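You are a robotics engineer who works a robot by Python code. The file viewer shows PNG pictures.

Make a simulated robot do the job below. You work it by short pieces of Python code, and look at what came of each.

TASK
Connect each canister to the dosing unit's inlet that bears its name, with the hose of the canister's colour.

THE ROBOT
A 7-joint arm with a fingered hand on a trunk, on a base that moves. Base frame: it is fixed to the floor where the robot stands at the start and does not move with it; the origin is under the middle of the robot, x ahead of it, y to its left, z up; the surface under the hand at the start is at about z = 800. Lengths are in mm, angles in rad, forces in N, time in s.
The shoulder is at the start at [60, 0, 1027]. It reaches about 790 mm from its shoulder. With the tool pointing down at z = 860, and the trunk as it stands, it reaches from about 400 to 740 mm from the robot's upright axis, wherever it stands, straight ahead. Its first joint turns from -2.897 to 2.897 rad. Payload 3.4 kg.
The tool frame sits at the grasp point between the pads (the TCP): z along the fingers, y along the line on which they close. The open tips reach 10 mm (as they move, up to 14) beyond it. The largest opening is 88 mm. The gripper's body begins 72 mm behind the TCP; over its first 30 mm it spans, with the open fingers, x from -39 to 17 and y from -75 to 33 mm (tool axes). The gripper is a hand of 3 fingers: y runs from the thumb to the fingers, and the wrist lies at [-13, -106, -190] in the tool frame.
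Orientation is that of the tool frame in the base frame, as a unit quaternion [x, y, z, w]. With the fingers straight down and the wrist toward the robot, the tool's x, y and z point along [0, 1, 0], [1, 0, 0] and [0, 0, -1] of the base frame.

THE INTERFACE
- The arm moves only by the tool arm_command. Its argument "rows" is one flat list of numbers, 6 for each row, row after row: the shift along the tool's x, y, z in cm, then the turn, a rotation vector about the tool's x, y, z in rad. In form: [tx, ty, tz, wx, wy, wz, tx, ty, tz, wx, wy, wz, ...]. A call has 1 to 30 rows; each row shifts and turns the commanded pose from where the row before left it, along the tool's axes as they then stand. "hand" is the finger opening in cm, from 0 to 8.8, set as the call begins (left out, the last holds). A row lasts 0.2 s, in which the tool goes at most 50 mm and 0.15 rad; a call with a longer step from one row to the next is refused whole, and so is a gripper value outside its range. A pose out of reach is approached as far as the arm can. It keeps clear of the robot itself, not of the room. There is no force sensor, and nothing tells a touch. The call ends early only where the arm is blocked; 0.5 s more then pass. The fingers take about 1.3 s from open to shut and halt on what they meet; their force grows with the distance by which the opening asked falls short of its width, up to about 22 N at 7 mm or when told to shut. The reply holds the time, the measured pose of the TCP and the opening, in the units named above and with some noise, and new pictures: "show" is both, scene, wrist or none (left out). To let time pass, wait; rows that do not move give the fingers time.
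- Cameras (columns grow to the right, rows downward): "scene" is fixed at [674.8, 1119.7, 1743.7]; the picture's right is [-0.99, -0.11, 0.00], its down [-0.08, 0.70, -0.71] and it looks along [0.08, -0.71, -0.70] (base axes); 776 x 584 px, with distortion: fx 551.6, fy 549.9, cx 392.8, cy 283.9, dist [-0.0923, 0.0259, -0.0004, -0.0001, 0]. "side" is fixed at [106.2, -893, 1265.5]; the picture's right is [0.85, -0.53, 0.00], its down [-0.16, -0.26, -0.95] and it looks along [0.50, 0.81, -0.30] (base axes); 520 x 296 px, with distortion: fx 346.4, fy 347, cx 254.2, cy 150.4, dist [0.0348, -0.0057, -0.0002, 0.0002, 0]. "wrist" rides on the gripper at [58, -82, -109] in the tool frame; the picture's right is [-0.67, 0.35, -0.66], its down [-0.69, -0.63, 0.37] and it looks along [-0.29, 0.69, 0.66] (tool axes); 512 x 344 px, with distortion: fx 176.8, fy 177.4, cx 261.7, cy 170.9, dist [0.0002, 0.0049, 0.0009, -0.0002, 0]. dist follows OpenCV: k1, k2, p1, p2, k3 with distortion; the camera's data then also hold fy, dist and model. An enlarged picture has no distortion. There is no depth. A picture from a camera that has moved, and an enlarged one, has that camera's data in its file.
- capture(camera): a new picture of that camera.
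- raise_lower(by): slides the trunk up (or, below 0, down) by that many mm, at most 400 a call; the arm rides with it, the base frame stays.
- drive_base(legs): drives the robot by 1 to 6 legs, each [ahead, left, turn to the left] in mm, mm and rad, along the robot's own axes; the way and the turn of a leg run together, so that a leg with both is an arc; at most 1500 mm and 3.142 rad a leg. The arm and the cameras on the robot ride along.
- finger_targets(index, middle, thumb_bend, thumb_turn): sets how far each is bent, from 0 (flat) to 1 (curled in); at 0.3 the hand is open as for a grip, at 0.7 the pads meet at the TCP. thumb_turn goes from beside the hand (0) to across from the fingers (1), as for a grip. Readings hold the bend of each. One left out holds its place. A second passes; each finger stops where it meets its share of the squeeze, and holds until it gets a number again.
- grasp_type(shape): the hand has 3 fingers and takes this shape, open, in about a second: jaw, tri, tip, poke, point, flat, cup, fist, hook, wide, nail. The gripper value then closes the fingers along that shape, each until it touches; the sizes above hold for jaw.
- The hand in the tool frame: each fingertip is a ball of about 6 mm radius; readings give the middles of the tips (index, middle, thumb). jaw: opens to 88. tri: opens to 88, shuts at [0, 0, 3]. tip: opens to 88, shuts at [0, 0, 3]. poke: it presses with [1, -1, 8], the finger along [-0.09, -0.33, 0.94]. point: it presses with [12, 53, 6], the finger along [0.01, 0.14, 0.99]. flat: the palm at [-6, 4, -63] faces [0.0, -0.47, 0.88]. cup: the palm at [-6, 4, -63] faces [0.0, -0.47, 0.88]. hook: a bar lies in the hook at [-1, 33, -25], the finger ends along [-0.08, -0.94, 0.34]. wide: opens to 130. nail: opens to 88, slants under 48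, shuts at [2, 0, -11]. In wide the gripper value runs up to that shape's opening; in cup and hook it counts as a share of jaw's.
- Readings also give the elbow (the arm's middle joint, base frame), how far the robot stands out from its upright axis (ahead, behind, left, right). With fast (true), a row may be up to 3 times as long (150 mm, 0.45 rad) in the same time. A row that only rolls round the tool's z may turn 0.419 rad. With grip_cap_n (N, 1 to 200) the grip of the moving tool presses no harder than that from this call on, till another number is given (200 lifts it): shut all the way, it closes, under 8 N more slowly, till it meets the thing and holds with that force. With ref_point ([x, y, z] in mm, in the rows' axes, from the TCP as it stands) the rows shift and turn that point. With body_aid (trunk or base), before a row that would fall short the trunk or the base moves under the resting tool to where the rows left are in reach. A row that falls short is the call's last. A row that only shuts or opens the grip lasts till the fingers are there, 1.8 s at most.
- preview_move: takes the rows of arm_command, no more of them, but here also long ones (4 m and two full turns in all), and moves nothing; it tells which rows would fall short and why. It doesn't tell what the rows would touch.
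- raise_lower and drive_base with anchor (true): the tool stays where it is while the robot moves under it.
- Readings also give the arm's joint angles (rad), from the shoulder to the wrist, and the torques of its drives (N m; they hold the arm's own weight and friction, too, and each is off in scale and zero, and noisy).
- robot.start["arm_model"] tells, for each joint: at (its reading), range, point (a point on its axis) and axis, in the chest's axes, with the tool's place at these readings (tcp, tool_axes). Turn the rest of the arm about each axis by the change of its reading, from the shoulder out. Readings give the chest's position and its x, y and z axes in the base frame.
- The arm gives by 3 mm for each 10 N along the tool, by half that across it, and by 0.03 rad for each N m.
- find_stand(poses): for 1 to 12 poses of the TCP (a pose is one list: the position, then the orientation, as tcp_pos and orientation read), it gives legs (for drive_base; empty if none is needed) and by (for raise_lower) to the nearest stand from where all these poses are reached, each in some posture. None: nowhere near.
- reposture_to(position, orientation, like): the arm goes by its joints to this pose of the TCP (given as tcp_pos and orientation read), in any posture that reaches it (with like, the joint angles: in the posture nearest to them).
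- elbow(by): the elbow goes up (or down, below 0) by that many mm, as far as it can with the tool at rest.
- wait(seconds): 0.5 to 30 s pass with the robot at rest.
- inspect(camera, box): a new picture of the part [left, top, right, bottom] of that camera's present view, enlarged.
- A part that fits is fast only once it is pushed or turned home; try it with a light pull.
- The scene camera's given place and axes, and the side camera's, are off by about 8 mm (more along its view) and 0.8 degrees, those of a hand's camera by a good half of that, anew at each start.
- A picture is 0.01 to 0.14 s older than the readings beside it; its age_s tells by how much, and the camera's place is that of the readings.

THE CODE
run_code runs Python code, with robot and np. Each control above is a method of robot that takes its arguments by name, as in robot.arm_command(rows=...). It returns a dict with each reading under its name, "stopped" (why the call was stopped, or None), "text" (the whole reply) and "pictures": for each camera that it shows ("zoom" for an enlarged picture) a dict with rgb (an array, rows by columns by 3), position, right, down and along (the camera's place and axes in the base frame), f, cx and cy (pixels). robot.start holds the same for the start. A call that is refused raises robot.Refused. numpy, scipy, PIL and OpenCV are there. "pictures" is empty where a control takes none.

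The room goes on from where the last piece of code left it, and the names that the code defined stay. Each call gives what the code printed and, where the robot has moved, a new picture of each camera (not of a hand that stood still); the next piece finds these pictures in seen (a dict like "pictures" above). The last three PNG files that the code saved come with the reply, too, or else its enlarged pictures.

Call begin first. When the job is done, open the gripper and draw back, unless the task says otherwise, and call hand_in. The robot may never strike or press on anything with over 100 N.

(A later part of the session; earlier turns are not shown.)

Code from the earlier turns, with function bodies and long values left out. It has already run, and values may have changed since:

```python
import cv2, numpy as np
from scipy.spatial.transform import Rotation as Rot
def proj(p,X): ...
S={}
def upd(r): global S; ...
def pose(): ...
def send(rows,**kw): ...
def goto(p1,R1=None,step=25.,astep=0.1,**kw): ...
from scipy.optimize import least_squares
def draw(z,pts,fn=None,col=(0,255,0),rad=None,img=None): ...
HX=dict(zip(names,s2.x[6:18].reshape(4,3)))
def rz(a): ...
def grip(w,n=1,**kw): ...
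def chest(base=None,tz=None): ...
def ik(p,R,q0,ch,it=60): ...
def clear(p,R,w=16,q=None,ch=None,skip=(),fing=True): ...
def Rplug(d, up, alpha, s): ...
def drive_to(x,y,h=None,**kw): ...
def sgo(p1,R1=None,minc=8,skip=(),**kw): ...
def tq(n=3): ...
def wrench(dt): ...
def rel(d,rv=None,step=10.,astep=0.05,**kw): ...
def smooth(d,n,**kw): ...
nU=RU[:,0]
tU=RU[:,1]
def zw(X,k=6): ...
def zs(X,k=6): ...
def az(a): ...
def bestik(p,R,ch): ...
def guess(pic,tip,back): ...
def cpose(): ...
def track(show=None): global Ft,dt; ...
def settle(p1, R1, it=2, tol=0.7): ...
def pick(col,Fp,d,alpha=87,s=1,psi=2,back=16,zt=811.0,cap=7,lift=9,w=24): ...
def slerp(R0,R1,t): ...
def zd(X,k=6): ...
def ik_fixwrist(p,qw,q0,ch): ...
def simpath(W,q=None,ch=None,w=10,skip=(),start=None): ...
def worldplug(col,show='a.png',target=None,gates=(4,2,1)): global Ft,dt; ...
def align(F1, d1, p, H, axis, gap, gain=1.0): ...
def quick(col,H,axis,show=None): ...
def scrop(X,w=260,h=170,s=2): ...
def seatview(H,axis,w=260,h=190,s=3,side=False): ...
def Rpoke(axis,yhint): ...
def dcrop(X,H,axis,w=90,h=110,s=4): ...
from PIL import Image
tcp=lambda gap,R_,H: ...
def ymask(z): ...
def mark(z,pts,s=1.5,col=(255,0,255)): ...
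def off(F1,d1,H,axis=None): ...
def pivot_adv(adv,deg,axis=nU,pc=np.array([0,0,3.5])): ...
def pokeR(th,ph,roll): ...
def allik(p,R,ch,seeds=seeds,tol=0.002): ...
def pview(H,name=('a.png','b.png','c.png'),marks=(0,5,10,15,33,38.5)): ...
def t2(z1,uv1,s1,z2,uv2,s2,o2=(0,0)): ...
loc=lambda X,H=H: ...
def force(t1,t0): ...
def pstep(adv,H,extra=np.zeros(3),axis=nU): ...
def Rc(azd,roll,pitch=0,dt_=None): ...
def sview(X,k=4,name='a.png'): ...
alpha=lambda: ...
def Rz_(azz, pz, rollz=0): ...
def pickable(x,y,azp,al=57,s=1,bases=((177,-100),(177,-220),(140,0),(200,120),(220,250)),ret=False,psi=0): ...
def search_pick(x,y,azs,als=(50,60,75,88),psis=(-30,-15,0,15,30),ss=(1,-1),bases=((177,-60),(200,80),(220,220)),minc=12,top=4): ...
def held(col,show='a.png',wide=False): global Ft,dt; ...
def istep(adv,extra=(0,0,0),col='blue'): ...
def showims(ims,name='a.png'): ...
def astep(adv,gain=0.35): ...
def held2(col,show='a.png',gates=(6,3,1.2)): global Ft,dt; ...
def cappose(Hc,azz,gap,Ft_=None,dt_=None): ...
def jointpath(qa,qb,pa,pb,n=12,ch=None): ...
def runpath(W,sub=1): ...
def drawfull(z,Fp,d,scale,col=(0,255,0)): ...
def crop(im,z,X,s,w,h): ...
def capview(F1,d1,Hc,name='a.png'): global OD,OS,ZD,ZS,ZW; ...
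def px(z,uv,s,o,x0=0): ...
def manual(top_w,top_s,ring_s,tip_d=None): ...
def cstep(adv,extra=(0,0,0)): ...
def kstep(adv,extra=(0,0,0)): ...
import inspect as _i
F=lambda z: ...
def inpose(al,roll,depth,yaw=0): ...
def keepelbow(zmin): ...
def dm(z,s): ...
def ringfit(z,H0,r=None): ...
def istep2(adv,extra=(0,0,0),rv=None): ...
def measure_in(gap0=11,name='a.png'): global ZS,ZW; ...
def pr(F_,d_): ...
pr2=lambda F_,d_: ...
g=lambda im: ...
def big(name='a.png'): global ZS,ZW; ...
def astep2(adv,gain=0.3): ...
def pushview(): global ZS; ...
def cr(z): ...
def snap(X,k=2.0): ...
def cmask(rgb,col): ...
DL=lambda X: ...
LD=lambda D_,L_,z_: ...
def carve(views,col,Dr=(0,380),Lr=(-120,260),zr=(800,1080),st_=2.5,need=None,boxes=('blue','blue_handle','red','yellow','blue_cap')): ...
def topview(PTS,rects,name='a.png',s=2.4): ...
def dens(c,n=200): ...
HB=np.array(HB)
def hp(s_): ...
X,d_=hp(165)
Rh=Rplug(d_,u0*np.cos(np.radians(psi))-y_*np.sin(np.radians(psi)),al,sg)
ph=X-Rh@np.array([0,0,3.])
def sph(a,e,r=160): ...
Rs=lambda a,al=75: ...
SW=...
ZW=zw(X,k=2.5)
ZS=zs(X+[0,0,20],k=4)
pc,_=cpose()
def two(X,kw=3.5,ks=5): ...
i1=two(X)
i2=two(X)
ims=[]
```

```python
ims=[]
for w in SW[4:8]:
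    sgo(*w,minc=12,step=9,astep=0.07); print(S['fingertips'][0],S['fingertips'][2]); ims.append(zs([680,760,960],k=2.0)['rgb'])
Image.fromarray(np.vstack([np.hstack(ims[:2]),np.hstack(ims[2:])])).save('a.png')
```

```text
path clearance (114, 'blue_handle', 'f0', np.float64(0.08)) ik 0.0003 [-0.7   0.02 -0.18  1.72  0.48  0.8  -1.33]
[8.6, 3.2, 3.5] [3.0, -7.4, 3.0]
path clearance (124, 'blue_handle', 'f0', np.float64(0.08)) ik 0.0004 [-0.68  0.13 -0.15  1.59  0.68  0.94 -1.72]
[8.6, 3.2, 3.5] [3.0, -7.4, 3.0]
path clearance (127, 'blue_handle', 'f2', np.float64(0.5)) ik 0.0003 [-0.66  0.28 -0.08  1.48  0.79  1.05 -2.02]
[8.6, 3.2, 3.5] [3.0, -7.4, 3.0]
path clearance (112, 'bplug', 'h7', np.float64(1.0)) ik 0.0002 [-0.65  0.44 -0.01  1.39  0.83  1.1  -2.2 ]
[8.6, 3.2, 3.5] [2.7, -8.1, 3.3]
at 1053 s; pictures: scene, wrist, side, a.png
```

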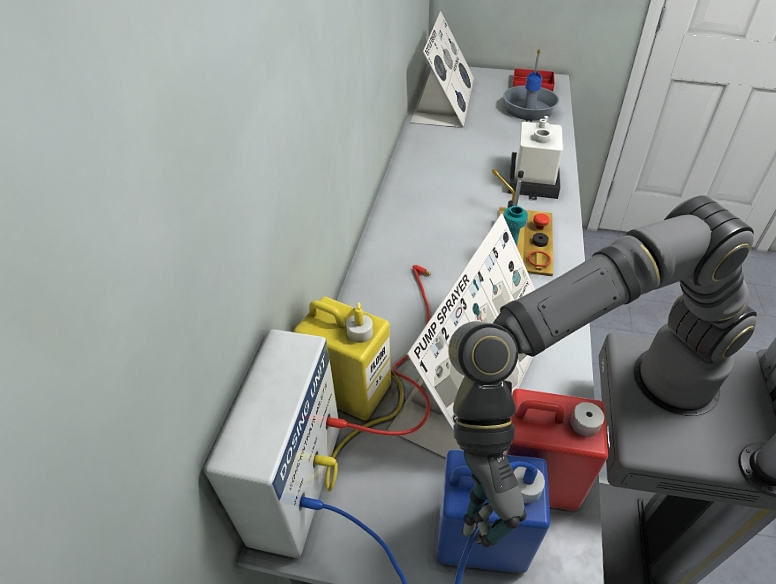

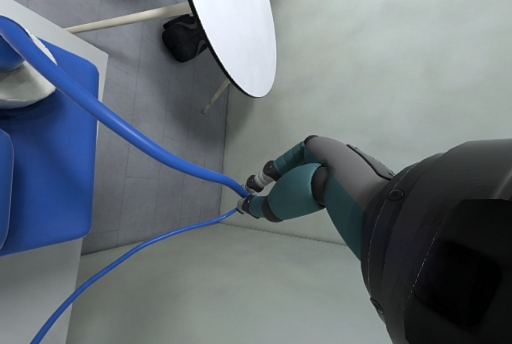

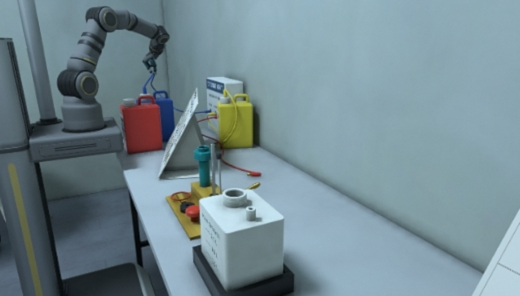

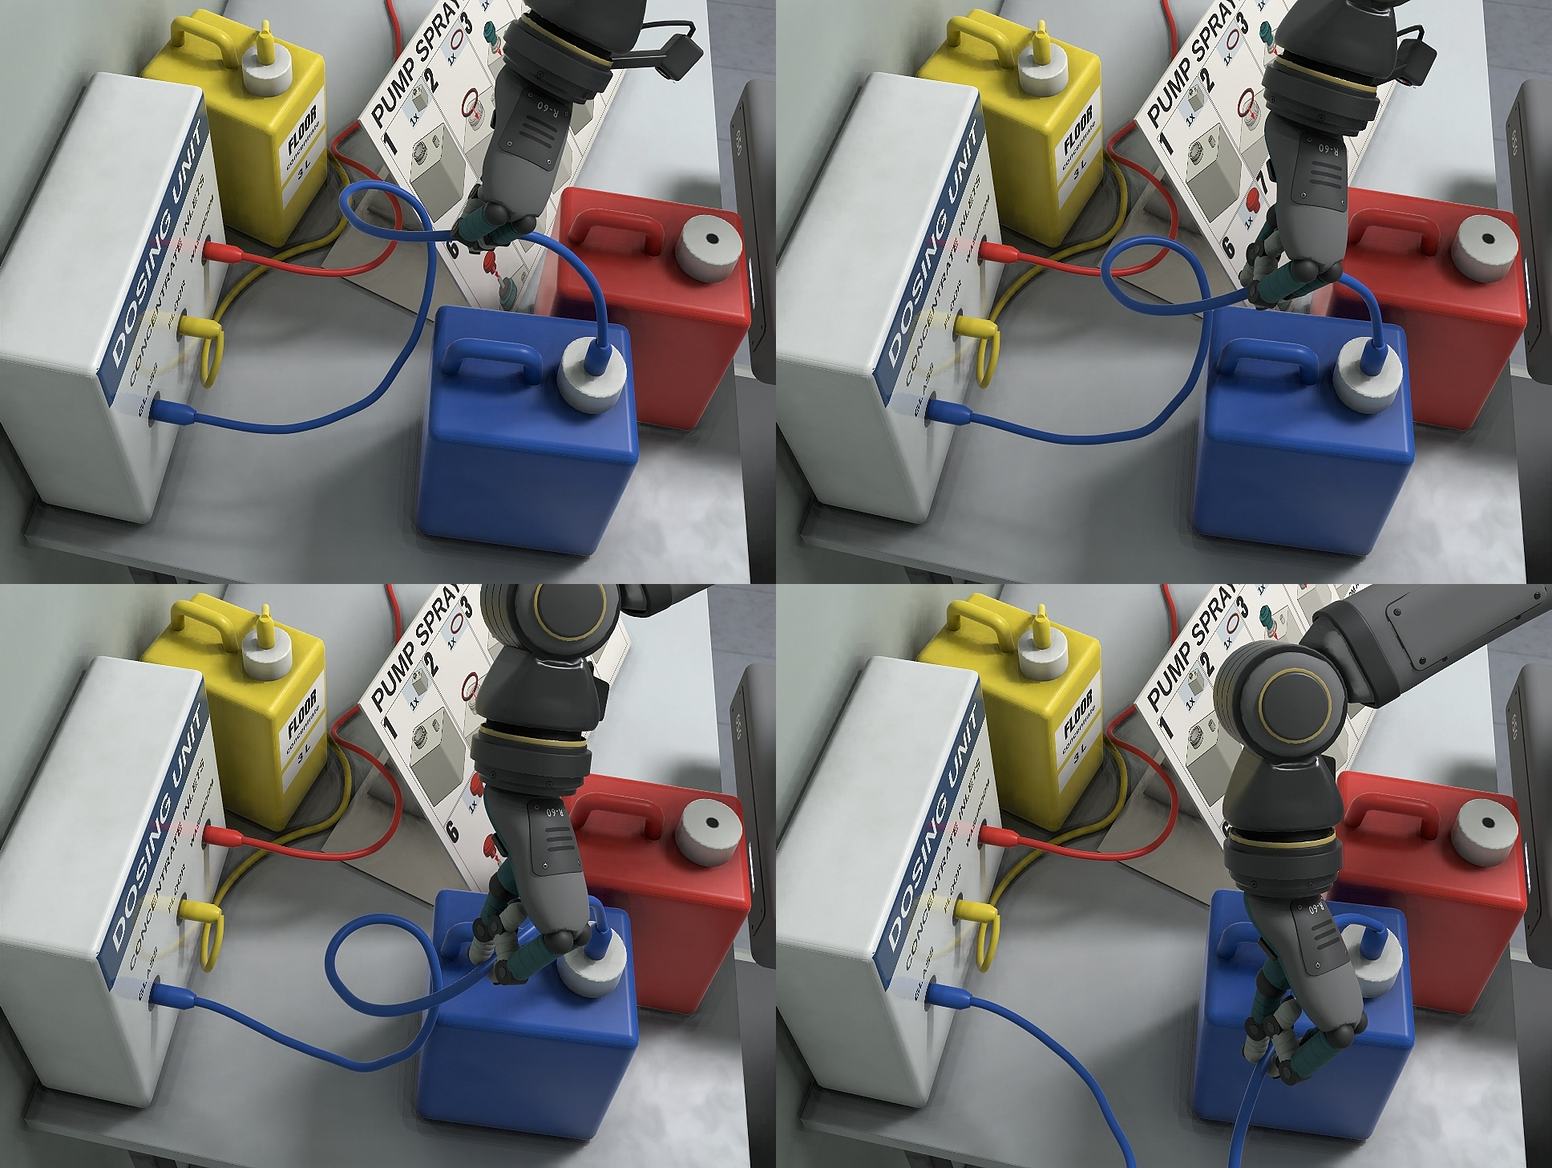

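```python
ims=[]
for w in SW[8:]:
    sgo(*w,minc=12,step=9,astep=0.07)
ims.append(zs([680,800,900],k=2.0)['rgb'])
grip(26,n=3,grip_cap_n=10); upd(robot.wait(seconds=1)); print(S['width'],S['fingertips'])
ims.append(zs([680,800,900],k=2.0)['rgb'])
Image.fromarray(np.hstack(ims)).save('a.png')
```

```text
path clearance (74, 'bplug', 'h7', np.float64(1.0)) ik 0.0001 [-0.7   0.57 -0.04  1.35  0.85  1.12 -2.28]
path clearance (41, 'blue_handle', 'h7', np.float64(1.0)) ik 0.0001 [-0.69  0.65 -0.03  1.37  0.83  1.1  -2.28]
25.5 [[0.5, 19.7, 2.7], [-8.1, -3.0, -39.2], [0.1, -19.3, 3.0]]
at 1060 s; pictures: scene, wrist, side, a.png
```

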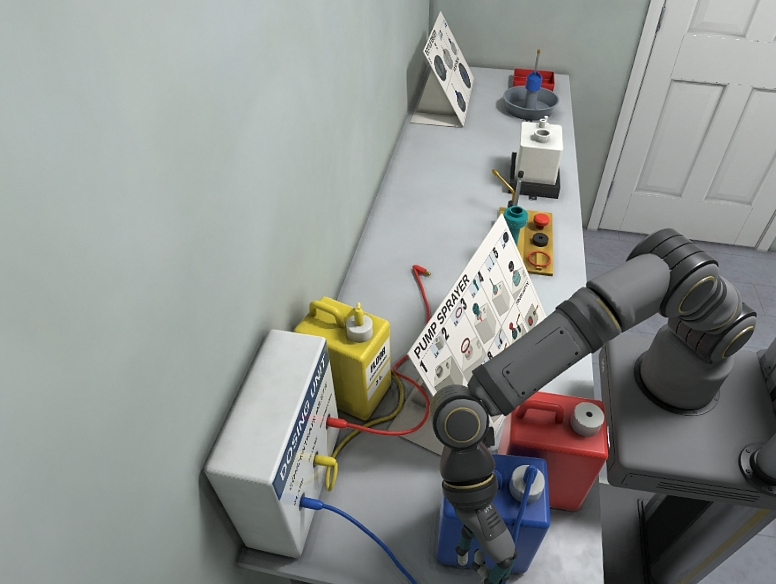

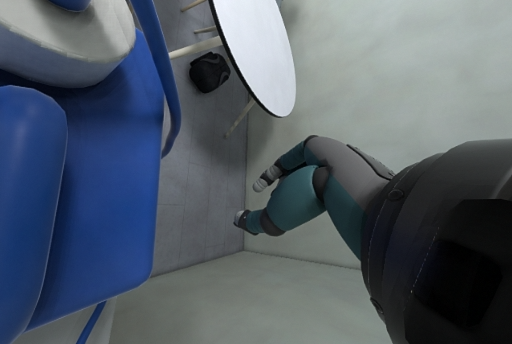

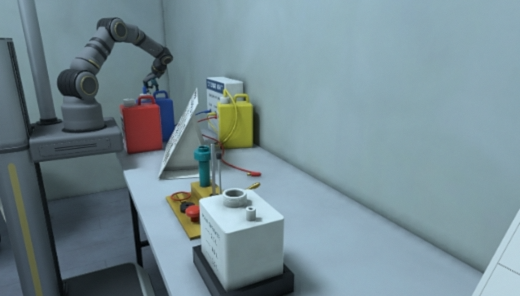

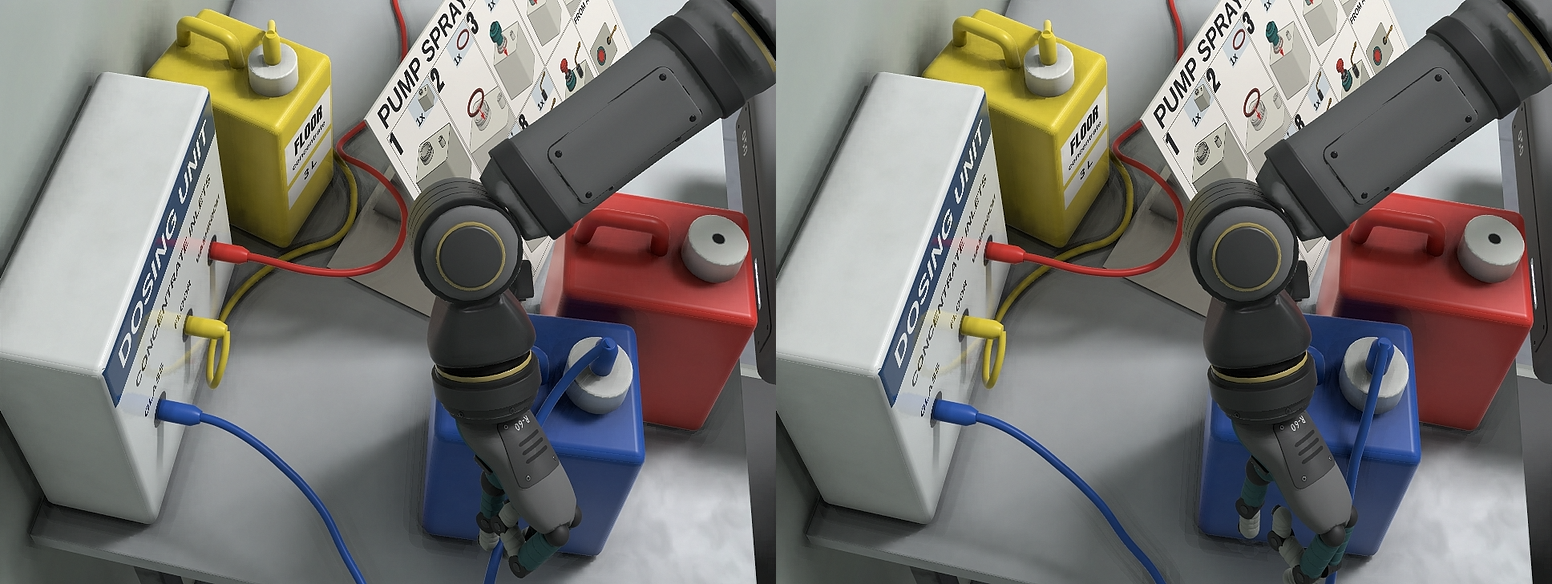

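```python
p,R=pose()
sgo(p+[0,-10,130],R,minc=20,step=15)
sgo(np.array([600,680,1220.]),Rplug(az(-5),[0,0,1],85,-1),minc=30,step=20); print(S['joint angles'])
grip(60,n=2); upd(robot.grasp_type(shape='jaw')); grip(44,n=2); print(S['shape'],S['width'],S['fingertips'])
RR_=rz(-5); cR=np.array([HX['red'][0],HX['red'][1],0])+RR_@[41,0,0]
Rg=Rplug(RR_[:,0],[0,0,1],85,-1); pg=cR+RR_@[18.5,0,1016]; pT=LD(127-18.5,86,1016); print(pg,pT)
for base,ps in [((90,490),[pg+[0,0,60],pg,pg+[0,0,260],[600,672,1276]]),((130,490),[pg,pg+[0,0,260],[600,672,1276]]),((260,490),[[600,672,1276],pT+[0,0,260],pT+[0,0,100],pT]),((220,510),[[600,672,1276],pT+[0,0,260],pT+[0,0,100],pT])]:
    ch=chest((base[0],base[1],-0.09),1113.); q=np.array(S['joint angles'])
    for p_ in ps:
        q,e=ik(np.array(p_,float),Rg,q,ch); print(base,np.round(p_),round(e,3),np.round(q,2),clear(np.array(p_,float),Rg,w=40,q=q,ch=ch,skip=('red','red_handle','red_cap'))[0])
```

```text
path clearance (51, 'blue_handle', 'h7', np.float64(0.08)) ik 0.0008 [-0.69  0.53 -0.05  1.14  0.75  1.37 -2.04]
path clearance (119, 'bplug', 'f0', np.float64(0.33)) ik 0.0 [-0.58  0.03 -0.29  1.53  0.62  1.35 -1.39]
[-0.546, 0.037, -0.255, 1.52, 0.62, 1.342, -1.379]
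jaw 44.1 [[6.0, 28.1, 3.8], [-8.7, 28.2, 3.1], [-0.6, -27.8, 2.7]]
[ 492.353  632.366 1016.   ] [ 752.889  713.738 1016.   ]
(90, 490) [ 492.  632. 1076.] 0.0 [-0.52  0.01 -0.3   2.02  0.75  1.01 -1.76] (73, 'bplug', 'f4')
(90, 490) [ 492.  632. 1016.] 0.0 [-0.51  0.12 -0.3   2.11  0.88  0.9  -1.95] (36, 'blue', 'f4')
(90, 490) [ 492.  632. 1276.] 0.0 [-0.56 -0.01 -0.33  1.39  0.61  1.53 -1.34] (223, 'bplug', 'f1')
(90, 490) [ 600  672 1276] 0.0 [-0.42  0.6  -0.36  0.58  0.84  1.72 -1.22] (216, 'bplug', 'f0')
(130, 490) [ 492.  632. 1016.] 0.0 [-0.55 -0.02 -0.31  2.27  0.85  0.84 -1.94] (36, 'blue', 'f4')
(130, 490) [ 492.  632. 1276.] 0.0 [-0.58 -0.17 -0.29  1.55  0.55  1.49 -1.29] (223, 'bplug', 'f1')
(130, 490) [ 600  672 1276] 0.0 [-0.53  0.33 -0.35  0.98  0.73  1.59 -1.28] (216, 'bplug', 'f0')
(260, 490) [ 600  672 1276] 0.0 [-0.63 -0.21 -0.19  1.59  0.51  1.41 -1.16] (216, 'bplug', 'f0')
(260, 490) [ 753.  714. 1276.] 0.0 [-0.51  0.53 -0.29  0.67  0.74  1.63 -1.15] (167, 'wall', 'h5')
(260, 490) [ 753.  714. 1116.] 0.0 [-0.59  0.38 -0.28  1.43  0.76  1.14 -1.51] (100, 'unit', 'f1')
(260, 490) [ 753.  714. 1016.] 0.0 [-0.56  0.49 -0.23  1.61  0.89  0.93 -1.74] (69, 'sign', 'h7')
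(220, 510) [ 600  672 1276] 0.0 [-0.56 -0.08 -0.25  1.47  0.57  1.47 -1.27] (216, 'bplug', 'f0')
(220, 510) [ 753.  714. 1276.] 0.06 [-0.32  0.91 -0.66  0.05  1.27  1.86 -1.04] (167, 'wall', 'h5')
(220, 510) [ 753.  714. 1116.] 2.664 [ 0.33  2.04 -0.4   0.05  1.45  1.99  0.12] (-46, 'sign', 'fore0.3')
(220, 510) [ 753.  714. 1016.] 2.398 [ 0.28  2.04 -0.41  0.05  1.36  1.99 -0.07] (-47, 'sign', 'fore0.3')
at 1068 s; pictures: scene, wrist, side
```

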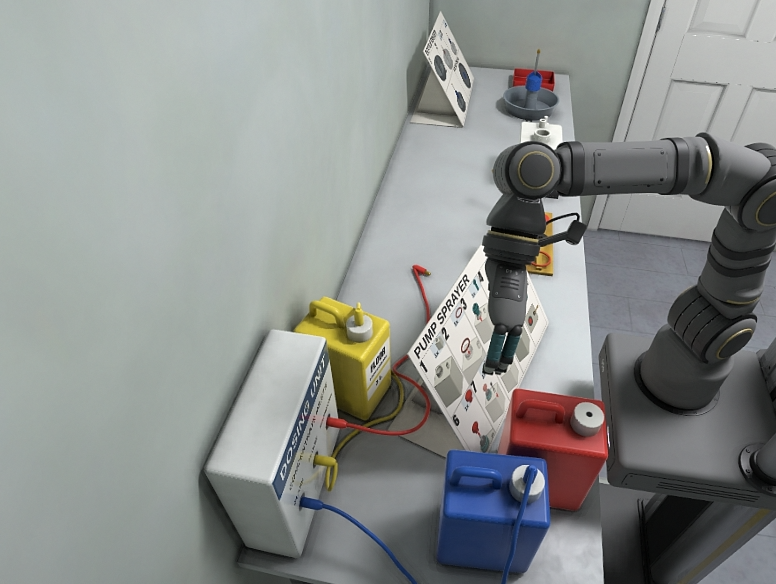

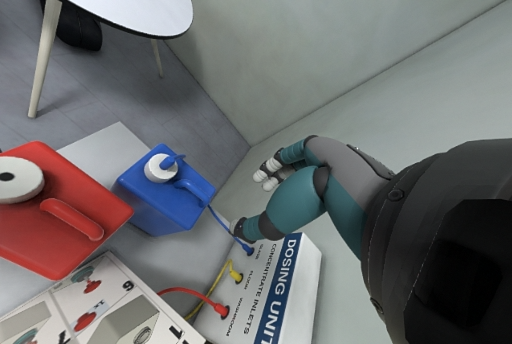

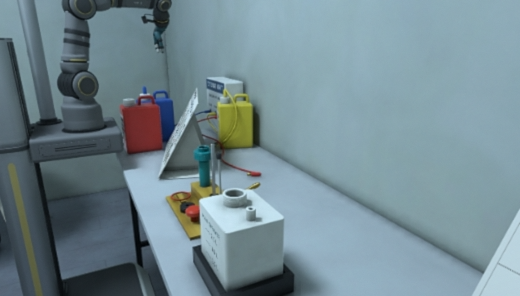

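```python
drive_to(130,495,-0.09)
sgo(pg+[0,0,140],Rg,minc=30,step=20); sgo(pg+[0,0,55],Rg,minc=15,step=12); print(S['joint angles'])
settle(pg+[0,0,55],Rg)
ZW=zw(pg+[5,0,10],k=2.2); ZS=zs(pg+[0,0,15],k=6); ZD=zd(pg+[0,0,20],k=6)
def hmodel(c,R_):
    P=[(0,0,200),(0,0,216)]+[(15-15*np.cos(t),0,216+15*np.sin(t)) for t in np.linspace(0,np.pi/2,5)]+[(30,0,231)]+[(45+15*np.sin(t),0,216+15*np.cos(t)) for t in np.linspace(0,np.pi/2,5)]+[(60,0,200)]
    return [c+R_@np.array(m,float) for m in P]
hm=hmodel(cR+[0,0,800.5],RR_)
Image.fromarray(np.hstack([cv2.resize(draw(ZW,hm+[HX['red']]),(869,584)),draw(ZS,hm+[HX['red']])])).save('a.png')
Image.fromarray(cv2.resize(draw(ZD,hm+[HX['red']]),None,fx=2,fy=2,interpolation=cv2.INTER_CUBIC)).save('b.png')
```

```text
base [127.0, 495.3, -0.081] tcp [544.5, 671.4, 1220.5]
path clearance (110, 'red_handle', 'f0', np.float64(1.0)) ik 0.0005 [-0.52 -0.2  -0.28  1.97  0.6   1.18 -1.53]
path clearance (30, 'red_handle', 'f0', np.float64(1.0)) ik 0.0005 [-0.53 -0.12 -0.3   2.17  0.71  0.97 -1.75]
[-0.518, -0.12, -0.295, 2.168, 0.712, 0.981, -1.747]
at 1074 s; pictures: scene, wrist, side, a.png, b.png
```

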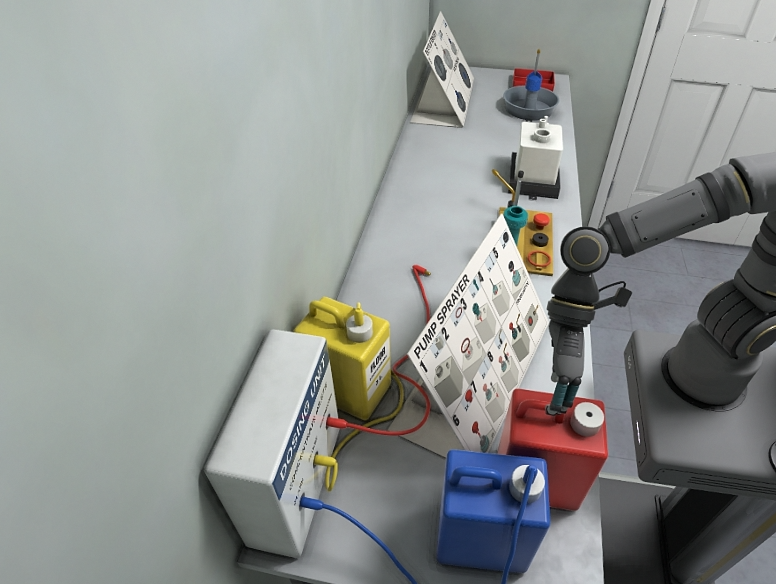

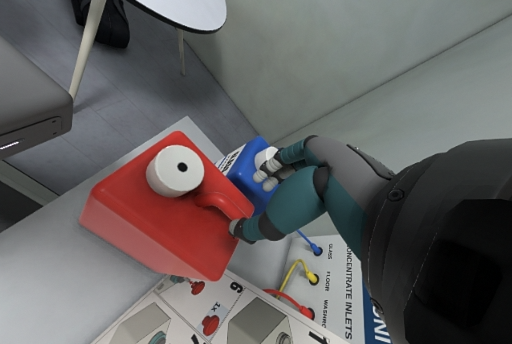

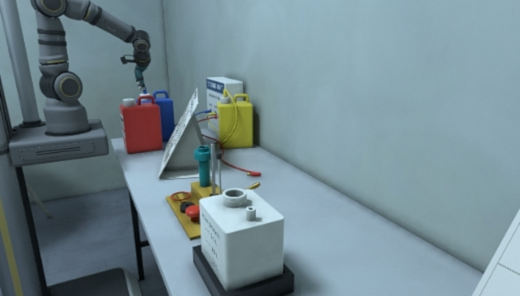

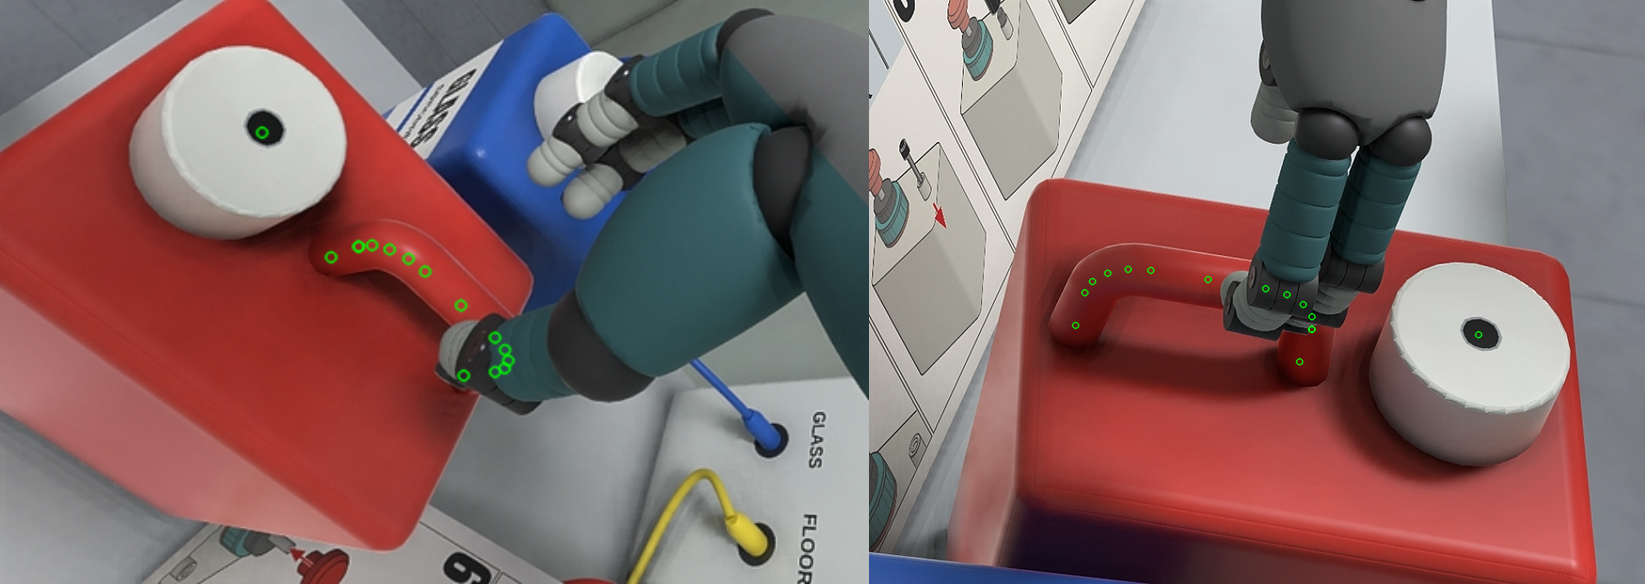

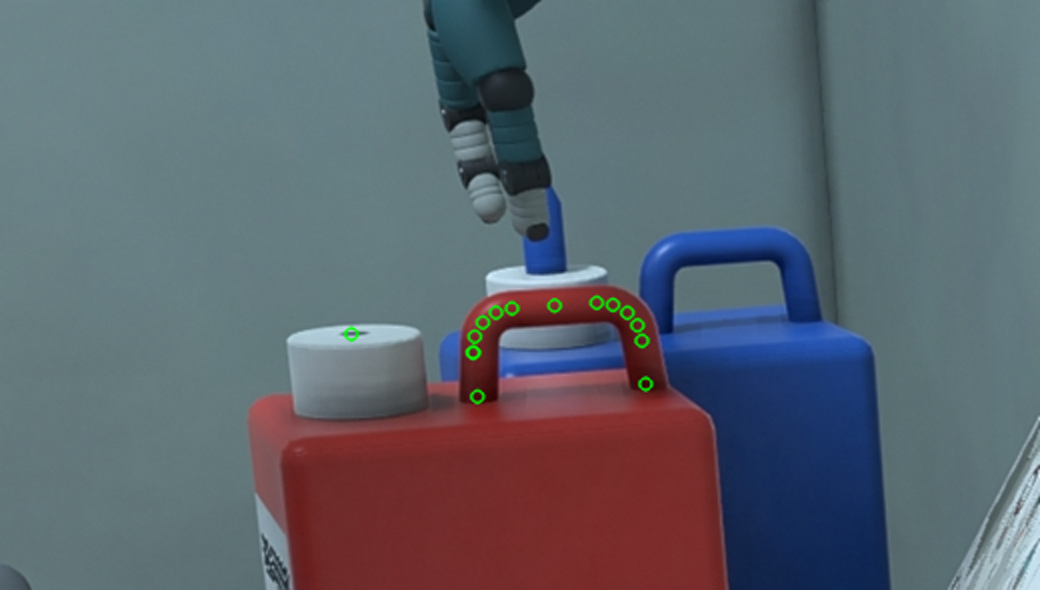

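```python
pg=cR+RR_@[21,0.5,1015]
goto(pg+[0,0,14],Rg,step=10); settle(pg+[0,0,12],Rg); pc,_=cpose(); rel(pg-pc,step=4); print(cpose()[0]-pg)
t0=tq()
grip(0,grip_cap_n=200); grip(0,n=3); print(S['width'],S['fingertips'],S['bend'])
def canview(name,X):
    a=zw(X,k=2.6)['rgb']; b=zd(X+[0,0,-10],k=6)['rgb']; b=cv2.resize(b,(int(b.shape[1]*a.shape[0]/b.shape[0]),a.shape[0]),interpolation=cv2.INTER_CUBIC)
    c=zs(X+[0,0,-20],k=5)['rgb']; c=cv2.resize(c,(int(c.shape[1]*a.shape[0]/c.shape[0]),a.shape[0]),interpolation=cv2.INTER_AREA); return np.hstack([a,b,c])
i1=canview('a',pg)
rel([-1.5,0,9],step=2); t1=tq(); print(S['tcp_pos'],S['width'],S['fingertips'],wrench(t1-t0))
i2=canview('a',pg)
Image.fromarray(np.vstack([i1,i2])).save('a.png')
```

```text
[-0.396 -2.013  1.159]
0.0 [[4.9, 4.0, 3.6], [-9.0, -3.1, 0.1], [0.9, -2.5, 0.9]] [0.7, 0.74, 0.69, 1.0]
[495.5, 631.9, 1017.3] 0.0 [[4.9, 4.0, 3.6], [-9.0, -3.1, 0.1], [1.4, -3.6, 0.8]] [ 9.851  3.786 19.057]
at 1086 s; pictures: scene, wrist, side, a.png
```

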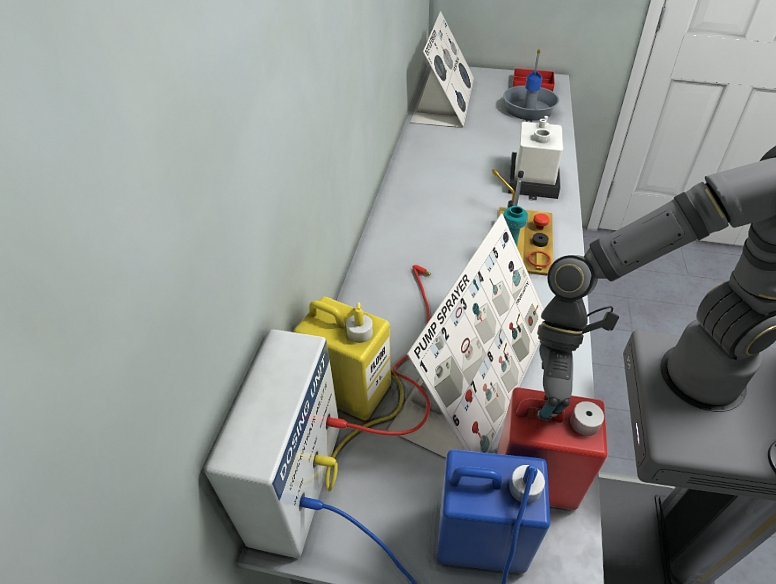

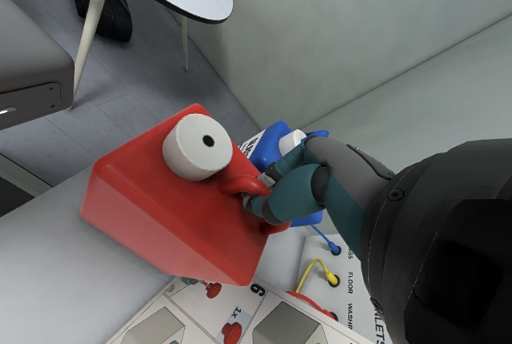

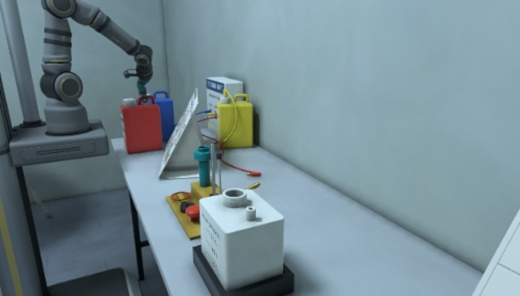

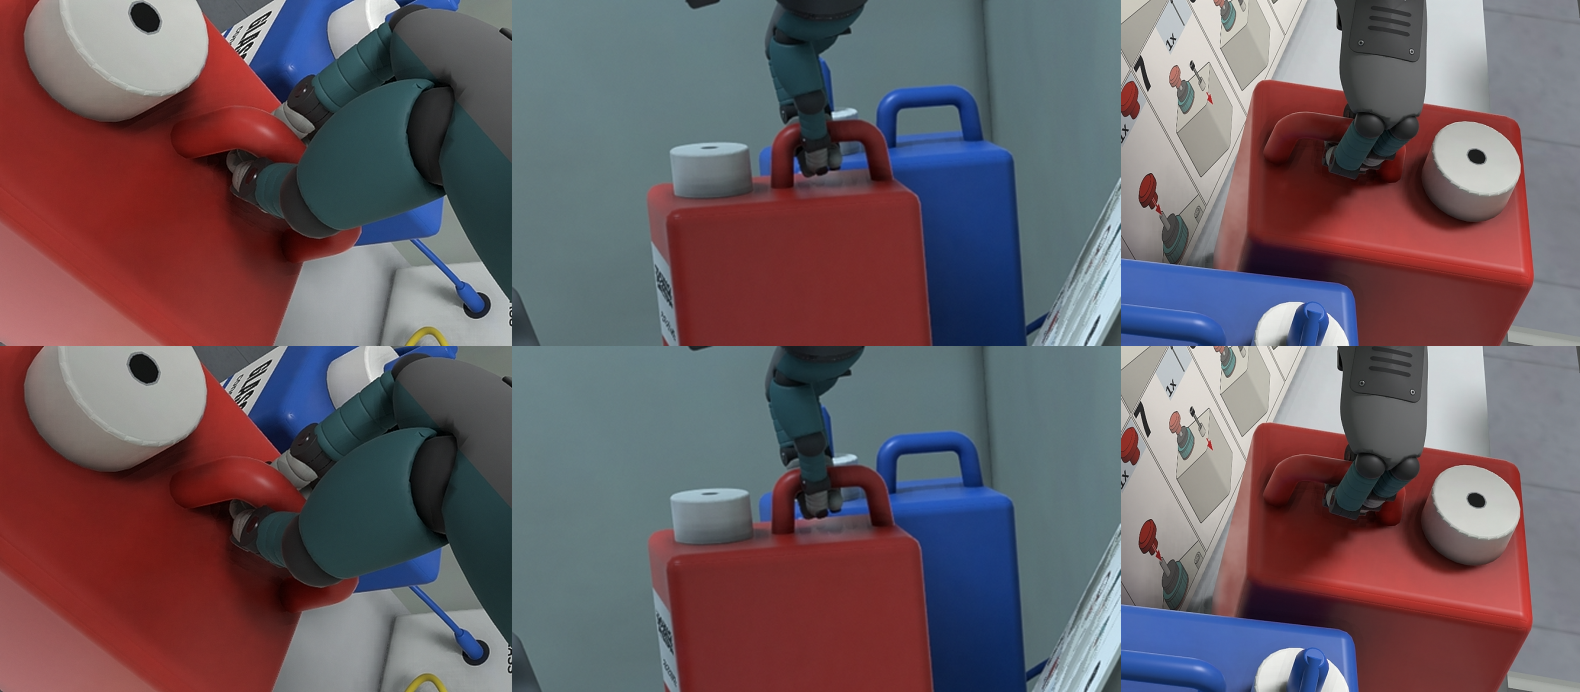

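```python
rel([0,0,-9],step=2); print(S['tcp_pos'],wrench(tq(1)-t0))
rel(-3.0*RR_[:,0],step=1.5); print(S['tcp_pos'],S['fingertips'],wrench(tq(1)-t0)); i1=canview('a',pg)
rel([-2.5,0,9],step=2); print(S['tcp_pos'],S['fingertips'],wrench(tq(1)-t0))
rel([-3.5,0,8],step=2); print(S['tcp_pos'],S['fingertips'],wrench(tq(1)-t0)); i2=canview('a',pg)
Image.fromarray(np.vstack([i1,i2])).save('a.png')
```

```text
[495.8, 633.0, 1014.7] [-1.12   4.163  4.896]
[494.8, 633.7, 1015.6] [[4.9, 4.0, 3.6], [-9.0, -3.1, 0.1], [0.0, -2.6, 0.5]] [-5.707  1.044  5.419]
[490.9, 633.5, 1018.3] [[4.9, 4.0, 3.6], [-9.0, -3.1, 0.1], [0.5, -3.1, 0.8]] [ 5.939  1.839 16.126]
[486.5, 632.7, 1024.2] [[4.9, 4.0, 3.6], [-9.0, -3.1, 0.1], [0.7, -4.0, 1.4]] [10.155  4.861 19.402]
at 1093 s; pictures: scene, wrist, side, a.png
```

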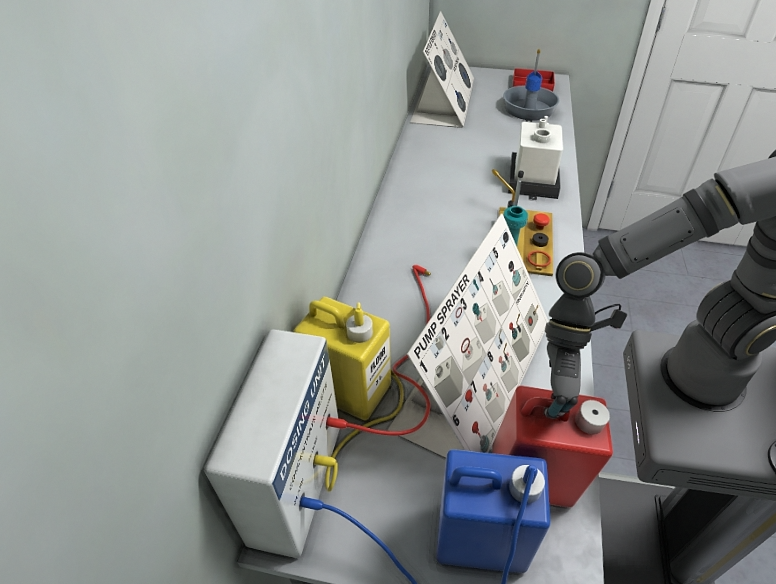

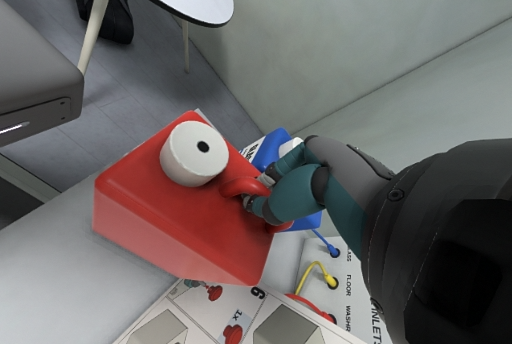

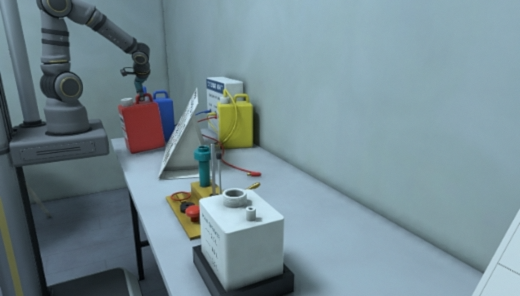

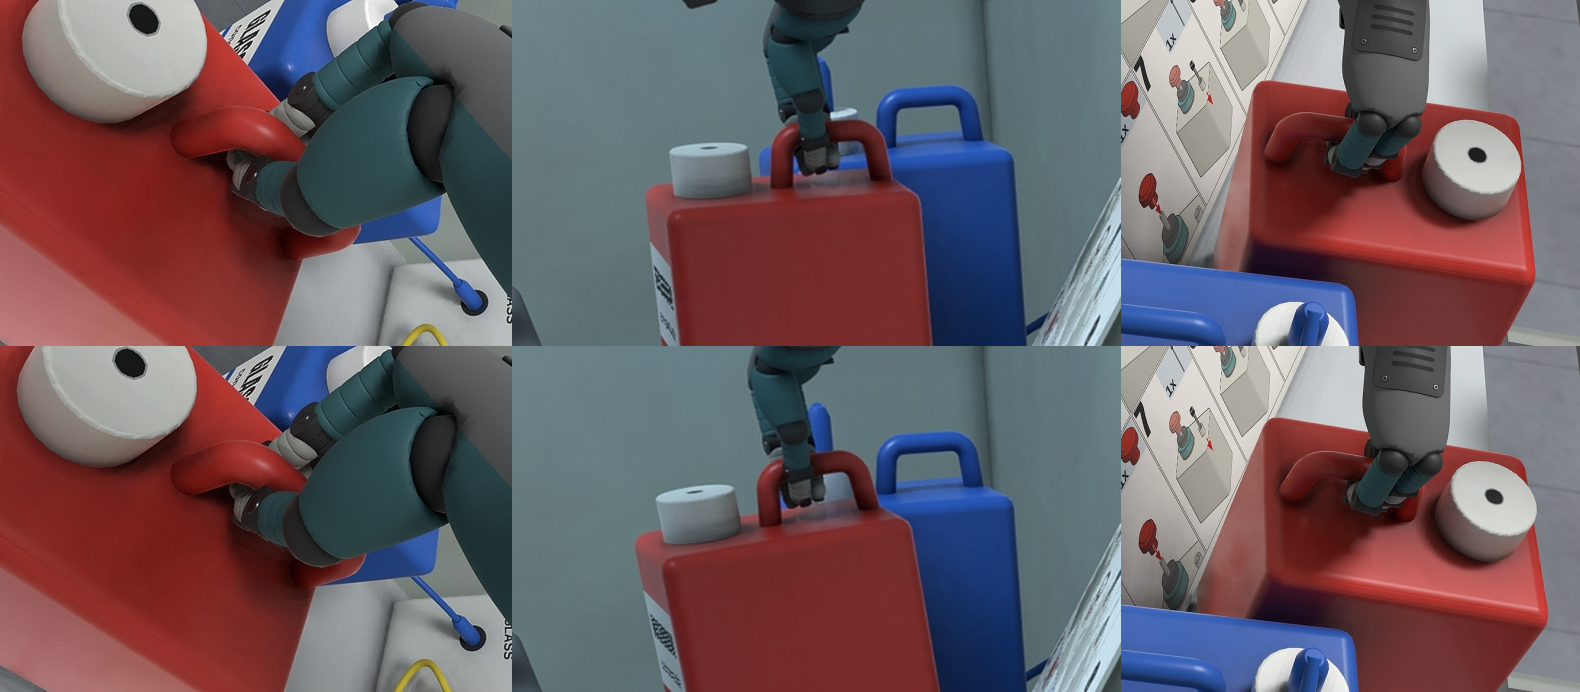

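```python
rel([-9,0,6],step=2); rel([-3,0,12],step=2); upd(robot.wait(seconds=1.5)); print(S['tcp_pos'],S['fingertips'],wrench(tq(1)-t0))
def rbox(n=14,r=8.,hx=74.5,hy=49.5,hz=200.):
    # points on the rounded box's surface near its edges
    P=[]
    for sx in(-1,1):
        for sy in(-1,1):
            for z0,sz in((r,-1),(hz-r,1)):
                for a in np.linspace(0,np.pi/2,5):
                    for b in np.linspace(0,np.pi/2,4):
                        P.append([sx*(hx-r+r*np.cos(a)*np.cos(b)),sy*(hy-r+r*np.sin(a)*np.cos(b)),z0+sz*r*np.sin(b)])
    return np.array(P)
RBX=rbox()
def hull(z,x,P=None):
    uv=proj(z,x[:3]+Rot.from_rotvec(x[3:]).apply(RBX if P is None else P)); return cv2.convexHull(np.float32(uv))[:,0]
def canfit(Z,x0,gates=(10,5,2.5),prior=None):
    x=np.array(x0,float); CT=[]
    for z in Z:
        im=cv2.GaussianBlur(z['rgb'],(0,0),0.8).astype(float); m=((im[...,0]>1.45*im[...,1])&(im[...,0]>1.3*im[...,2])&(im[...,0]>35)).astype(np.uint8)
        m=cv2.morphologyEx(m,cv2.MORPH_OPEN,np.ones((5,5),np.uint8)); c=np.vstack([k[:,0] for k in cv2.findContours(m,cv2.RETR_EXTERNAL,cv2.CHAIN_APPROX_NONE)[0]])[::3].astype(float)
        CT.append(c[(c[:,0]>2)&(c[:,1]>2)&(c[:,0]<m.shape[1]-3)&(c[:,1]<m.shape[0]-3)])
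    def sd(z,c,x):
        h=hull(z,x).astype(float); e=np.roll(h,-1,0)-h; l=np.linalg.norm(e,axis=1); k=l>1e-3; n=np.stack([e[k,1],-e[k,0]],1)/l[k,None]; h=h[k]
        n*=np.sign(((h-h.mean(0))*n).sum(1))[:,None]
        return (((c[:,None]-h[None])*n[None]).sum(2).max(1)+0.5)*np.linalg.norm(x[:3]+[0,0,100]-z['position'])/z['f']
    for g in gates:
        C=[c[np.abs(sd(z,c,x))<g] for z,c in zip(Z,CT)]
        f=lambda x:np.concatenate([sd(z,c,x) for z,c in zip(Z,C)]+([np.array(prior(x))] if prior else []))
        s=least_squares(f,x,x_scale=[1,1,1,.01,.01,.01],loss='cauchy',f_scale=max(.7,g/5),jac=lambda x:np.stack([(f(x+h)-f(x-h))/(2*h.sum()) for h in np.diag([.3,.3,.3,.002,.002,.002])],1),max_nfev=25); x=s.x
    return x,[(len(c),round(float(np.median(np.abs(sd(z,c,x)))),2)) for z,c in zip(Z,C)]
def candraw(z,x):
    im=z['rgb'].copy(); cv2.polylines(im,[np.int32(hull(z,x)*16)],True,(0,255,0),1,cv2.LINE_AA,4)
    u,v=proj(z,x[:3]+Rot.from_rotvec(x[3:]).apply([-41,0,225.5]))[0]; cv2.circle(im,(int(u),int(v)),3,(0,255,0),1); return im
def canmeas(x0,name='a.png',gates=(10,5,2.5),side=True,prior=None):
    Xc_=x0[:3]+[0,0,110]; Z=[zs(Xc_,k=3.2),zw(Xc_+[0,0,30],k=1.3)]+([zd(Xc_,k=4.5)] if side else [])
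    x,inf=canfit(Z,x0,gates,prior); R_=Rot.from_rotvec(x[3:]).as_matrix(); up=R_[:,2]; p,R=cpose()
    print('bottom',np.round(DL(x[:3]),1),'tilt D %.1f L %.1f yaw %.1f'%(np.degrees(-up@nU),np.degrees(up@tU),np.degrees(np.arctan2(R_[1,0],R_[0,0]))),inf,'tcp in can',np.round(R_.T@(p-x[:3]),1))
    ims=[candraw(z,x) for z in Z]; Image.fromarray(np.hstack([cv2.resize(i,(int(i.shape[1]*460/i.shape[0]),460)) for i in ims])).save(name); return x
p,R=cpose(); R0_=(Rot.from_euler('z',-5,degrees=True)*Rot.from_euler('y',-8,degrees=True)); x0=np.r_[p-R0_.apply([20,0,216]),R0_.as_rotvec()]
xc=canmeas(x0)
```

```text
[472.6, 634.0, 1049.8] [[6.1, 3.2, 4.8], [-9.0, -3.1, 0.1], [-0.6, -3.5, 0.3]] [12.695  6.655 21.308]
bottom [369.2 -23.3 832.4] tilt D 8.8 L -0.6 yaw 1.6 [(179, 0.36), (139, 0.43), (148, 0.93)] tcp in can [ 20.7   3.2 216.3]
at 1099 s; pictures: scene, wrist, side
```

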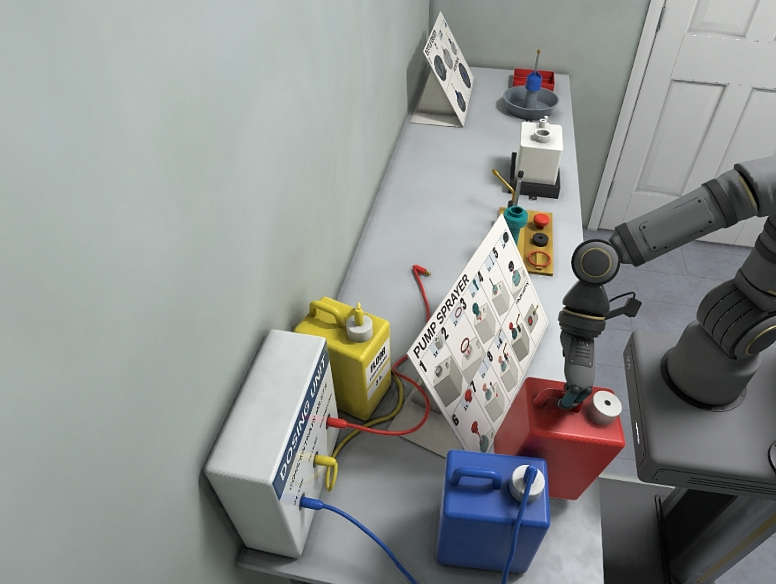

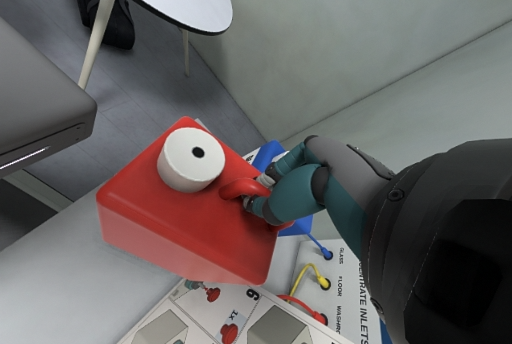

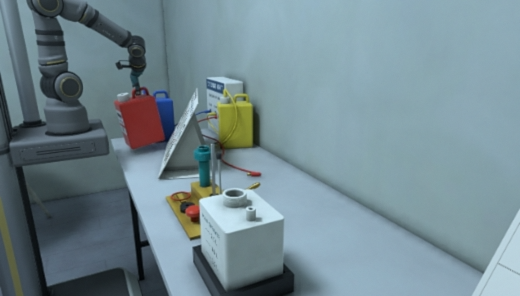

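```python
def edgeb(x): 
    R_=Rot.from_rotvec(x[3:]).as_matrix(); return x[:3]+R_@np.array([-74.5,0,0]),R_
eb,Rc_=edgeb(xc); print(DL(eb))
tgt=LD(452.5,-18,eb[2]); p,R=cpose()
rv=np.array([0,0,np.radians(-5.5)]); pn=tgt+Rot.from_rotvec(rv).apply(p-eb)
rel(pn-p,rv=rv,step=1.5,astep=0.012); upd(robot.wait(seconds=1.5))
x0=np.r_[tgt+Rot.from_rotvec(rv).apply(xc[:3]-eb),(Rot.from_rotvec(rv)*Rot.from_rotvec(xc[3:])).as_rotvec()]
xc=canmeas(x0,name='b.png'); eb,Rc_=edgeb(xc); print(DL(eb))
```

```text
[442.317 -31.939 820.939]
bottom [379.7 -15.6 831.4] tilt D 8.7 L -0.2 yaw -3.8 [(182, 0.33), (159, 0.58), (138, 1.29)] tcp in can [ 21.3   3.6 218.4]
[453.293 -17.313 820.109]
at 1103 s; pictures: scene, wrist, side
```

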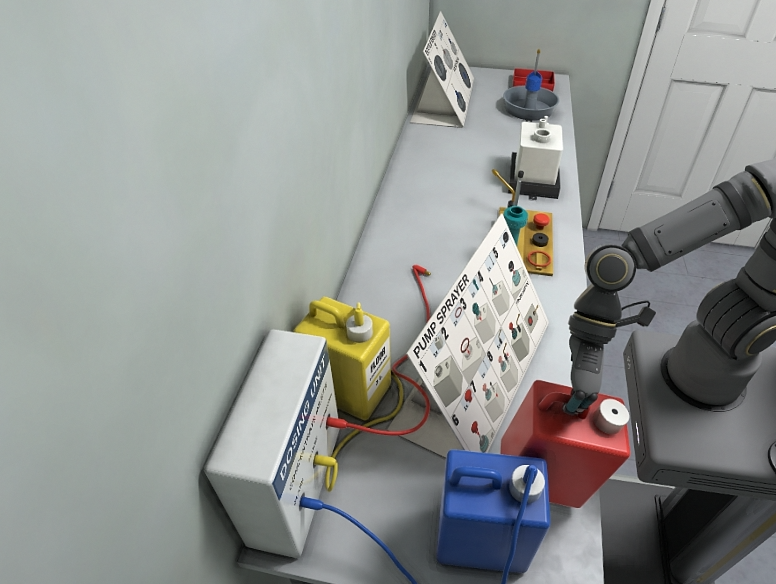

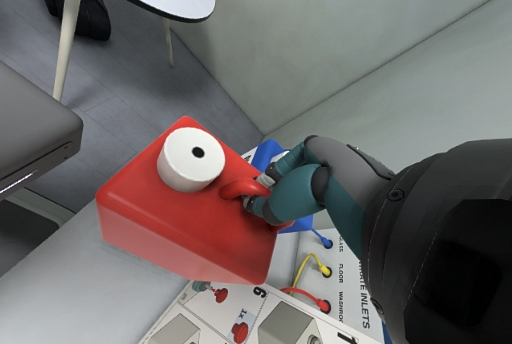

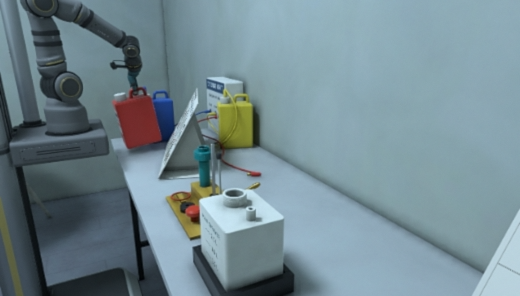

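```python
src=_i.getsource(canmeas).replace('460','400'); exec(src)
def setdown(x,extra=5):
    eb,R_=edgeb(x); p,R=cpose(); up=R_[:,2]; ax=R_[:,0]*[1,1,0]; ax/=np.linalg.norm(ax); th0=np.arcsin(-up@ax)
    v=p-eb; a0,h0=v@ax,v[2]; low=eb[2]+1.2-800.5
    print('low',low,'theta',np.degrees(th0),a0,h0)
    smooth([0,0,-(low+1.0)],max(4,int(low/2.5))); print(S['tcp_pos'],np.round(wrench(tq(1)-t0)))
    P=lambda t:ax*(a0*np.cos(t)+h0*np.sin(t))+np.array([0,0,h0*np.cos(t)-a0*np.sin(t)])
    ts=np.linspace(0,th0,17); p,R=pose()
    for part in (ts[:9],ts[8:]):
        send([list(R.T@(P(b)-P(a)+[0,0,-extra/16])/10)+[0,0,0] for a,b in zip(part[:-1],part[1:])]); print(S['tcp_pos'],np.round(wrench(tq(1)-t0)),S['fingertips'])
    return np.r_[(eb+74.5*ax)[:2],800.5,0,0,np.arctan2(ax[1],ax[0])]
x0=setdown(xc,extra=4)
xc=canmeas(x0,name='a.png')
```

```text
low 20.809106575924147 theta 8.734150159624955 61.55189457689933 230.45831941112567
[465.1, 642.0, 1030.2] [13.  8. 17.]
[481.2, 640.5, 1023.7] [ 8.  6. 15.] [[5.0, 3.5, 4.0], [-9.0, -3.1, 0.1], [-0.6, -3.5, 0.3]]
[496.8, 640.3, 1016.9] [ 4. -0. 10.] [[5.0, 3.5, 4.0], [-8.4, -2.0, -0.4], [-0.1, -2.7, 0.8]]
bottom [383.7 -15.8 800.4] tilt D -1.6 L 0.4 yaw -4.0 [(176, 0.54), (163, 0.47), (86, 1.26)] tcp in can [ 21.2   2.8 217.3]
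at 1110 s; pictures: scene, wrist, side, a.png
```

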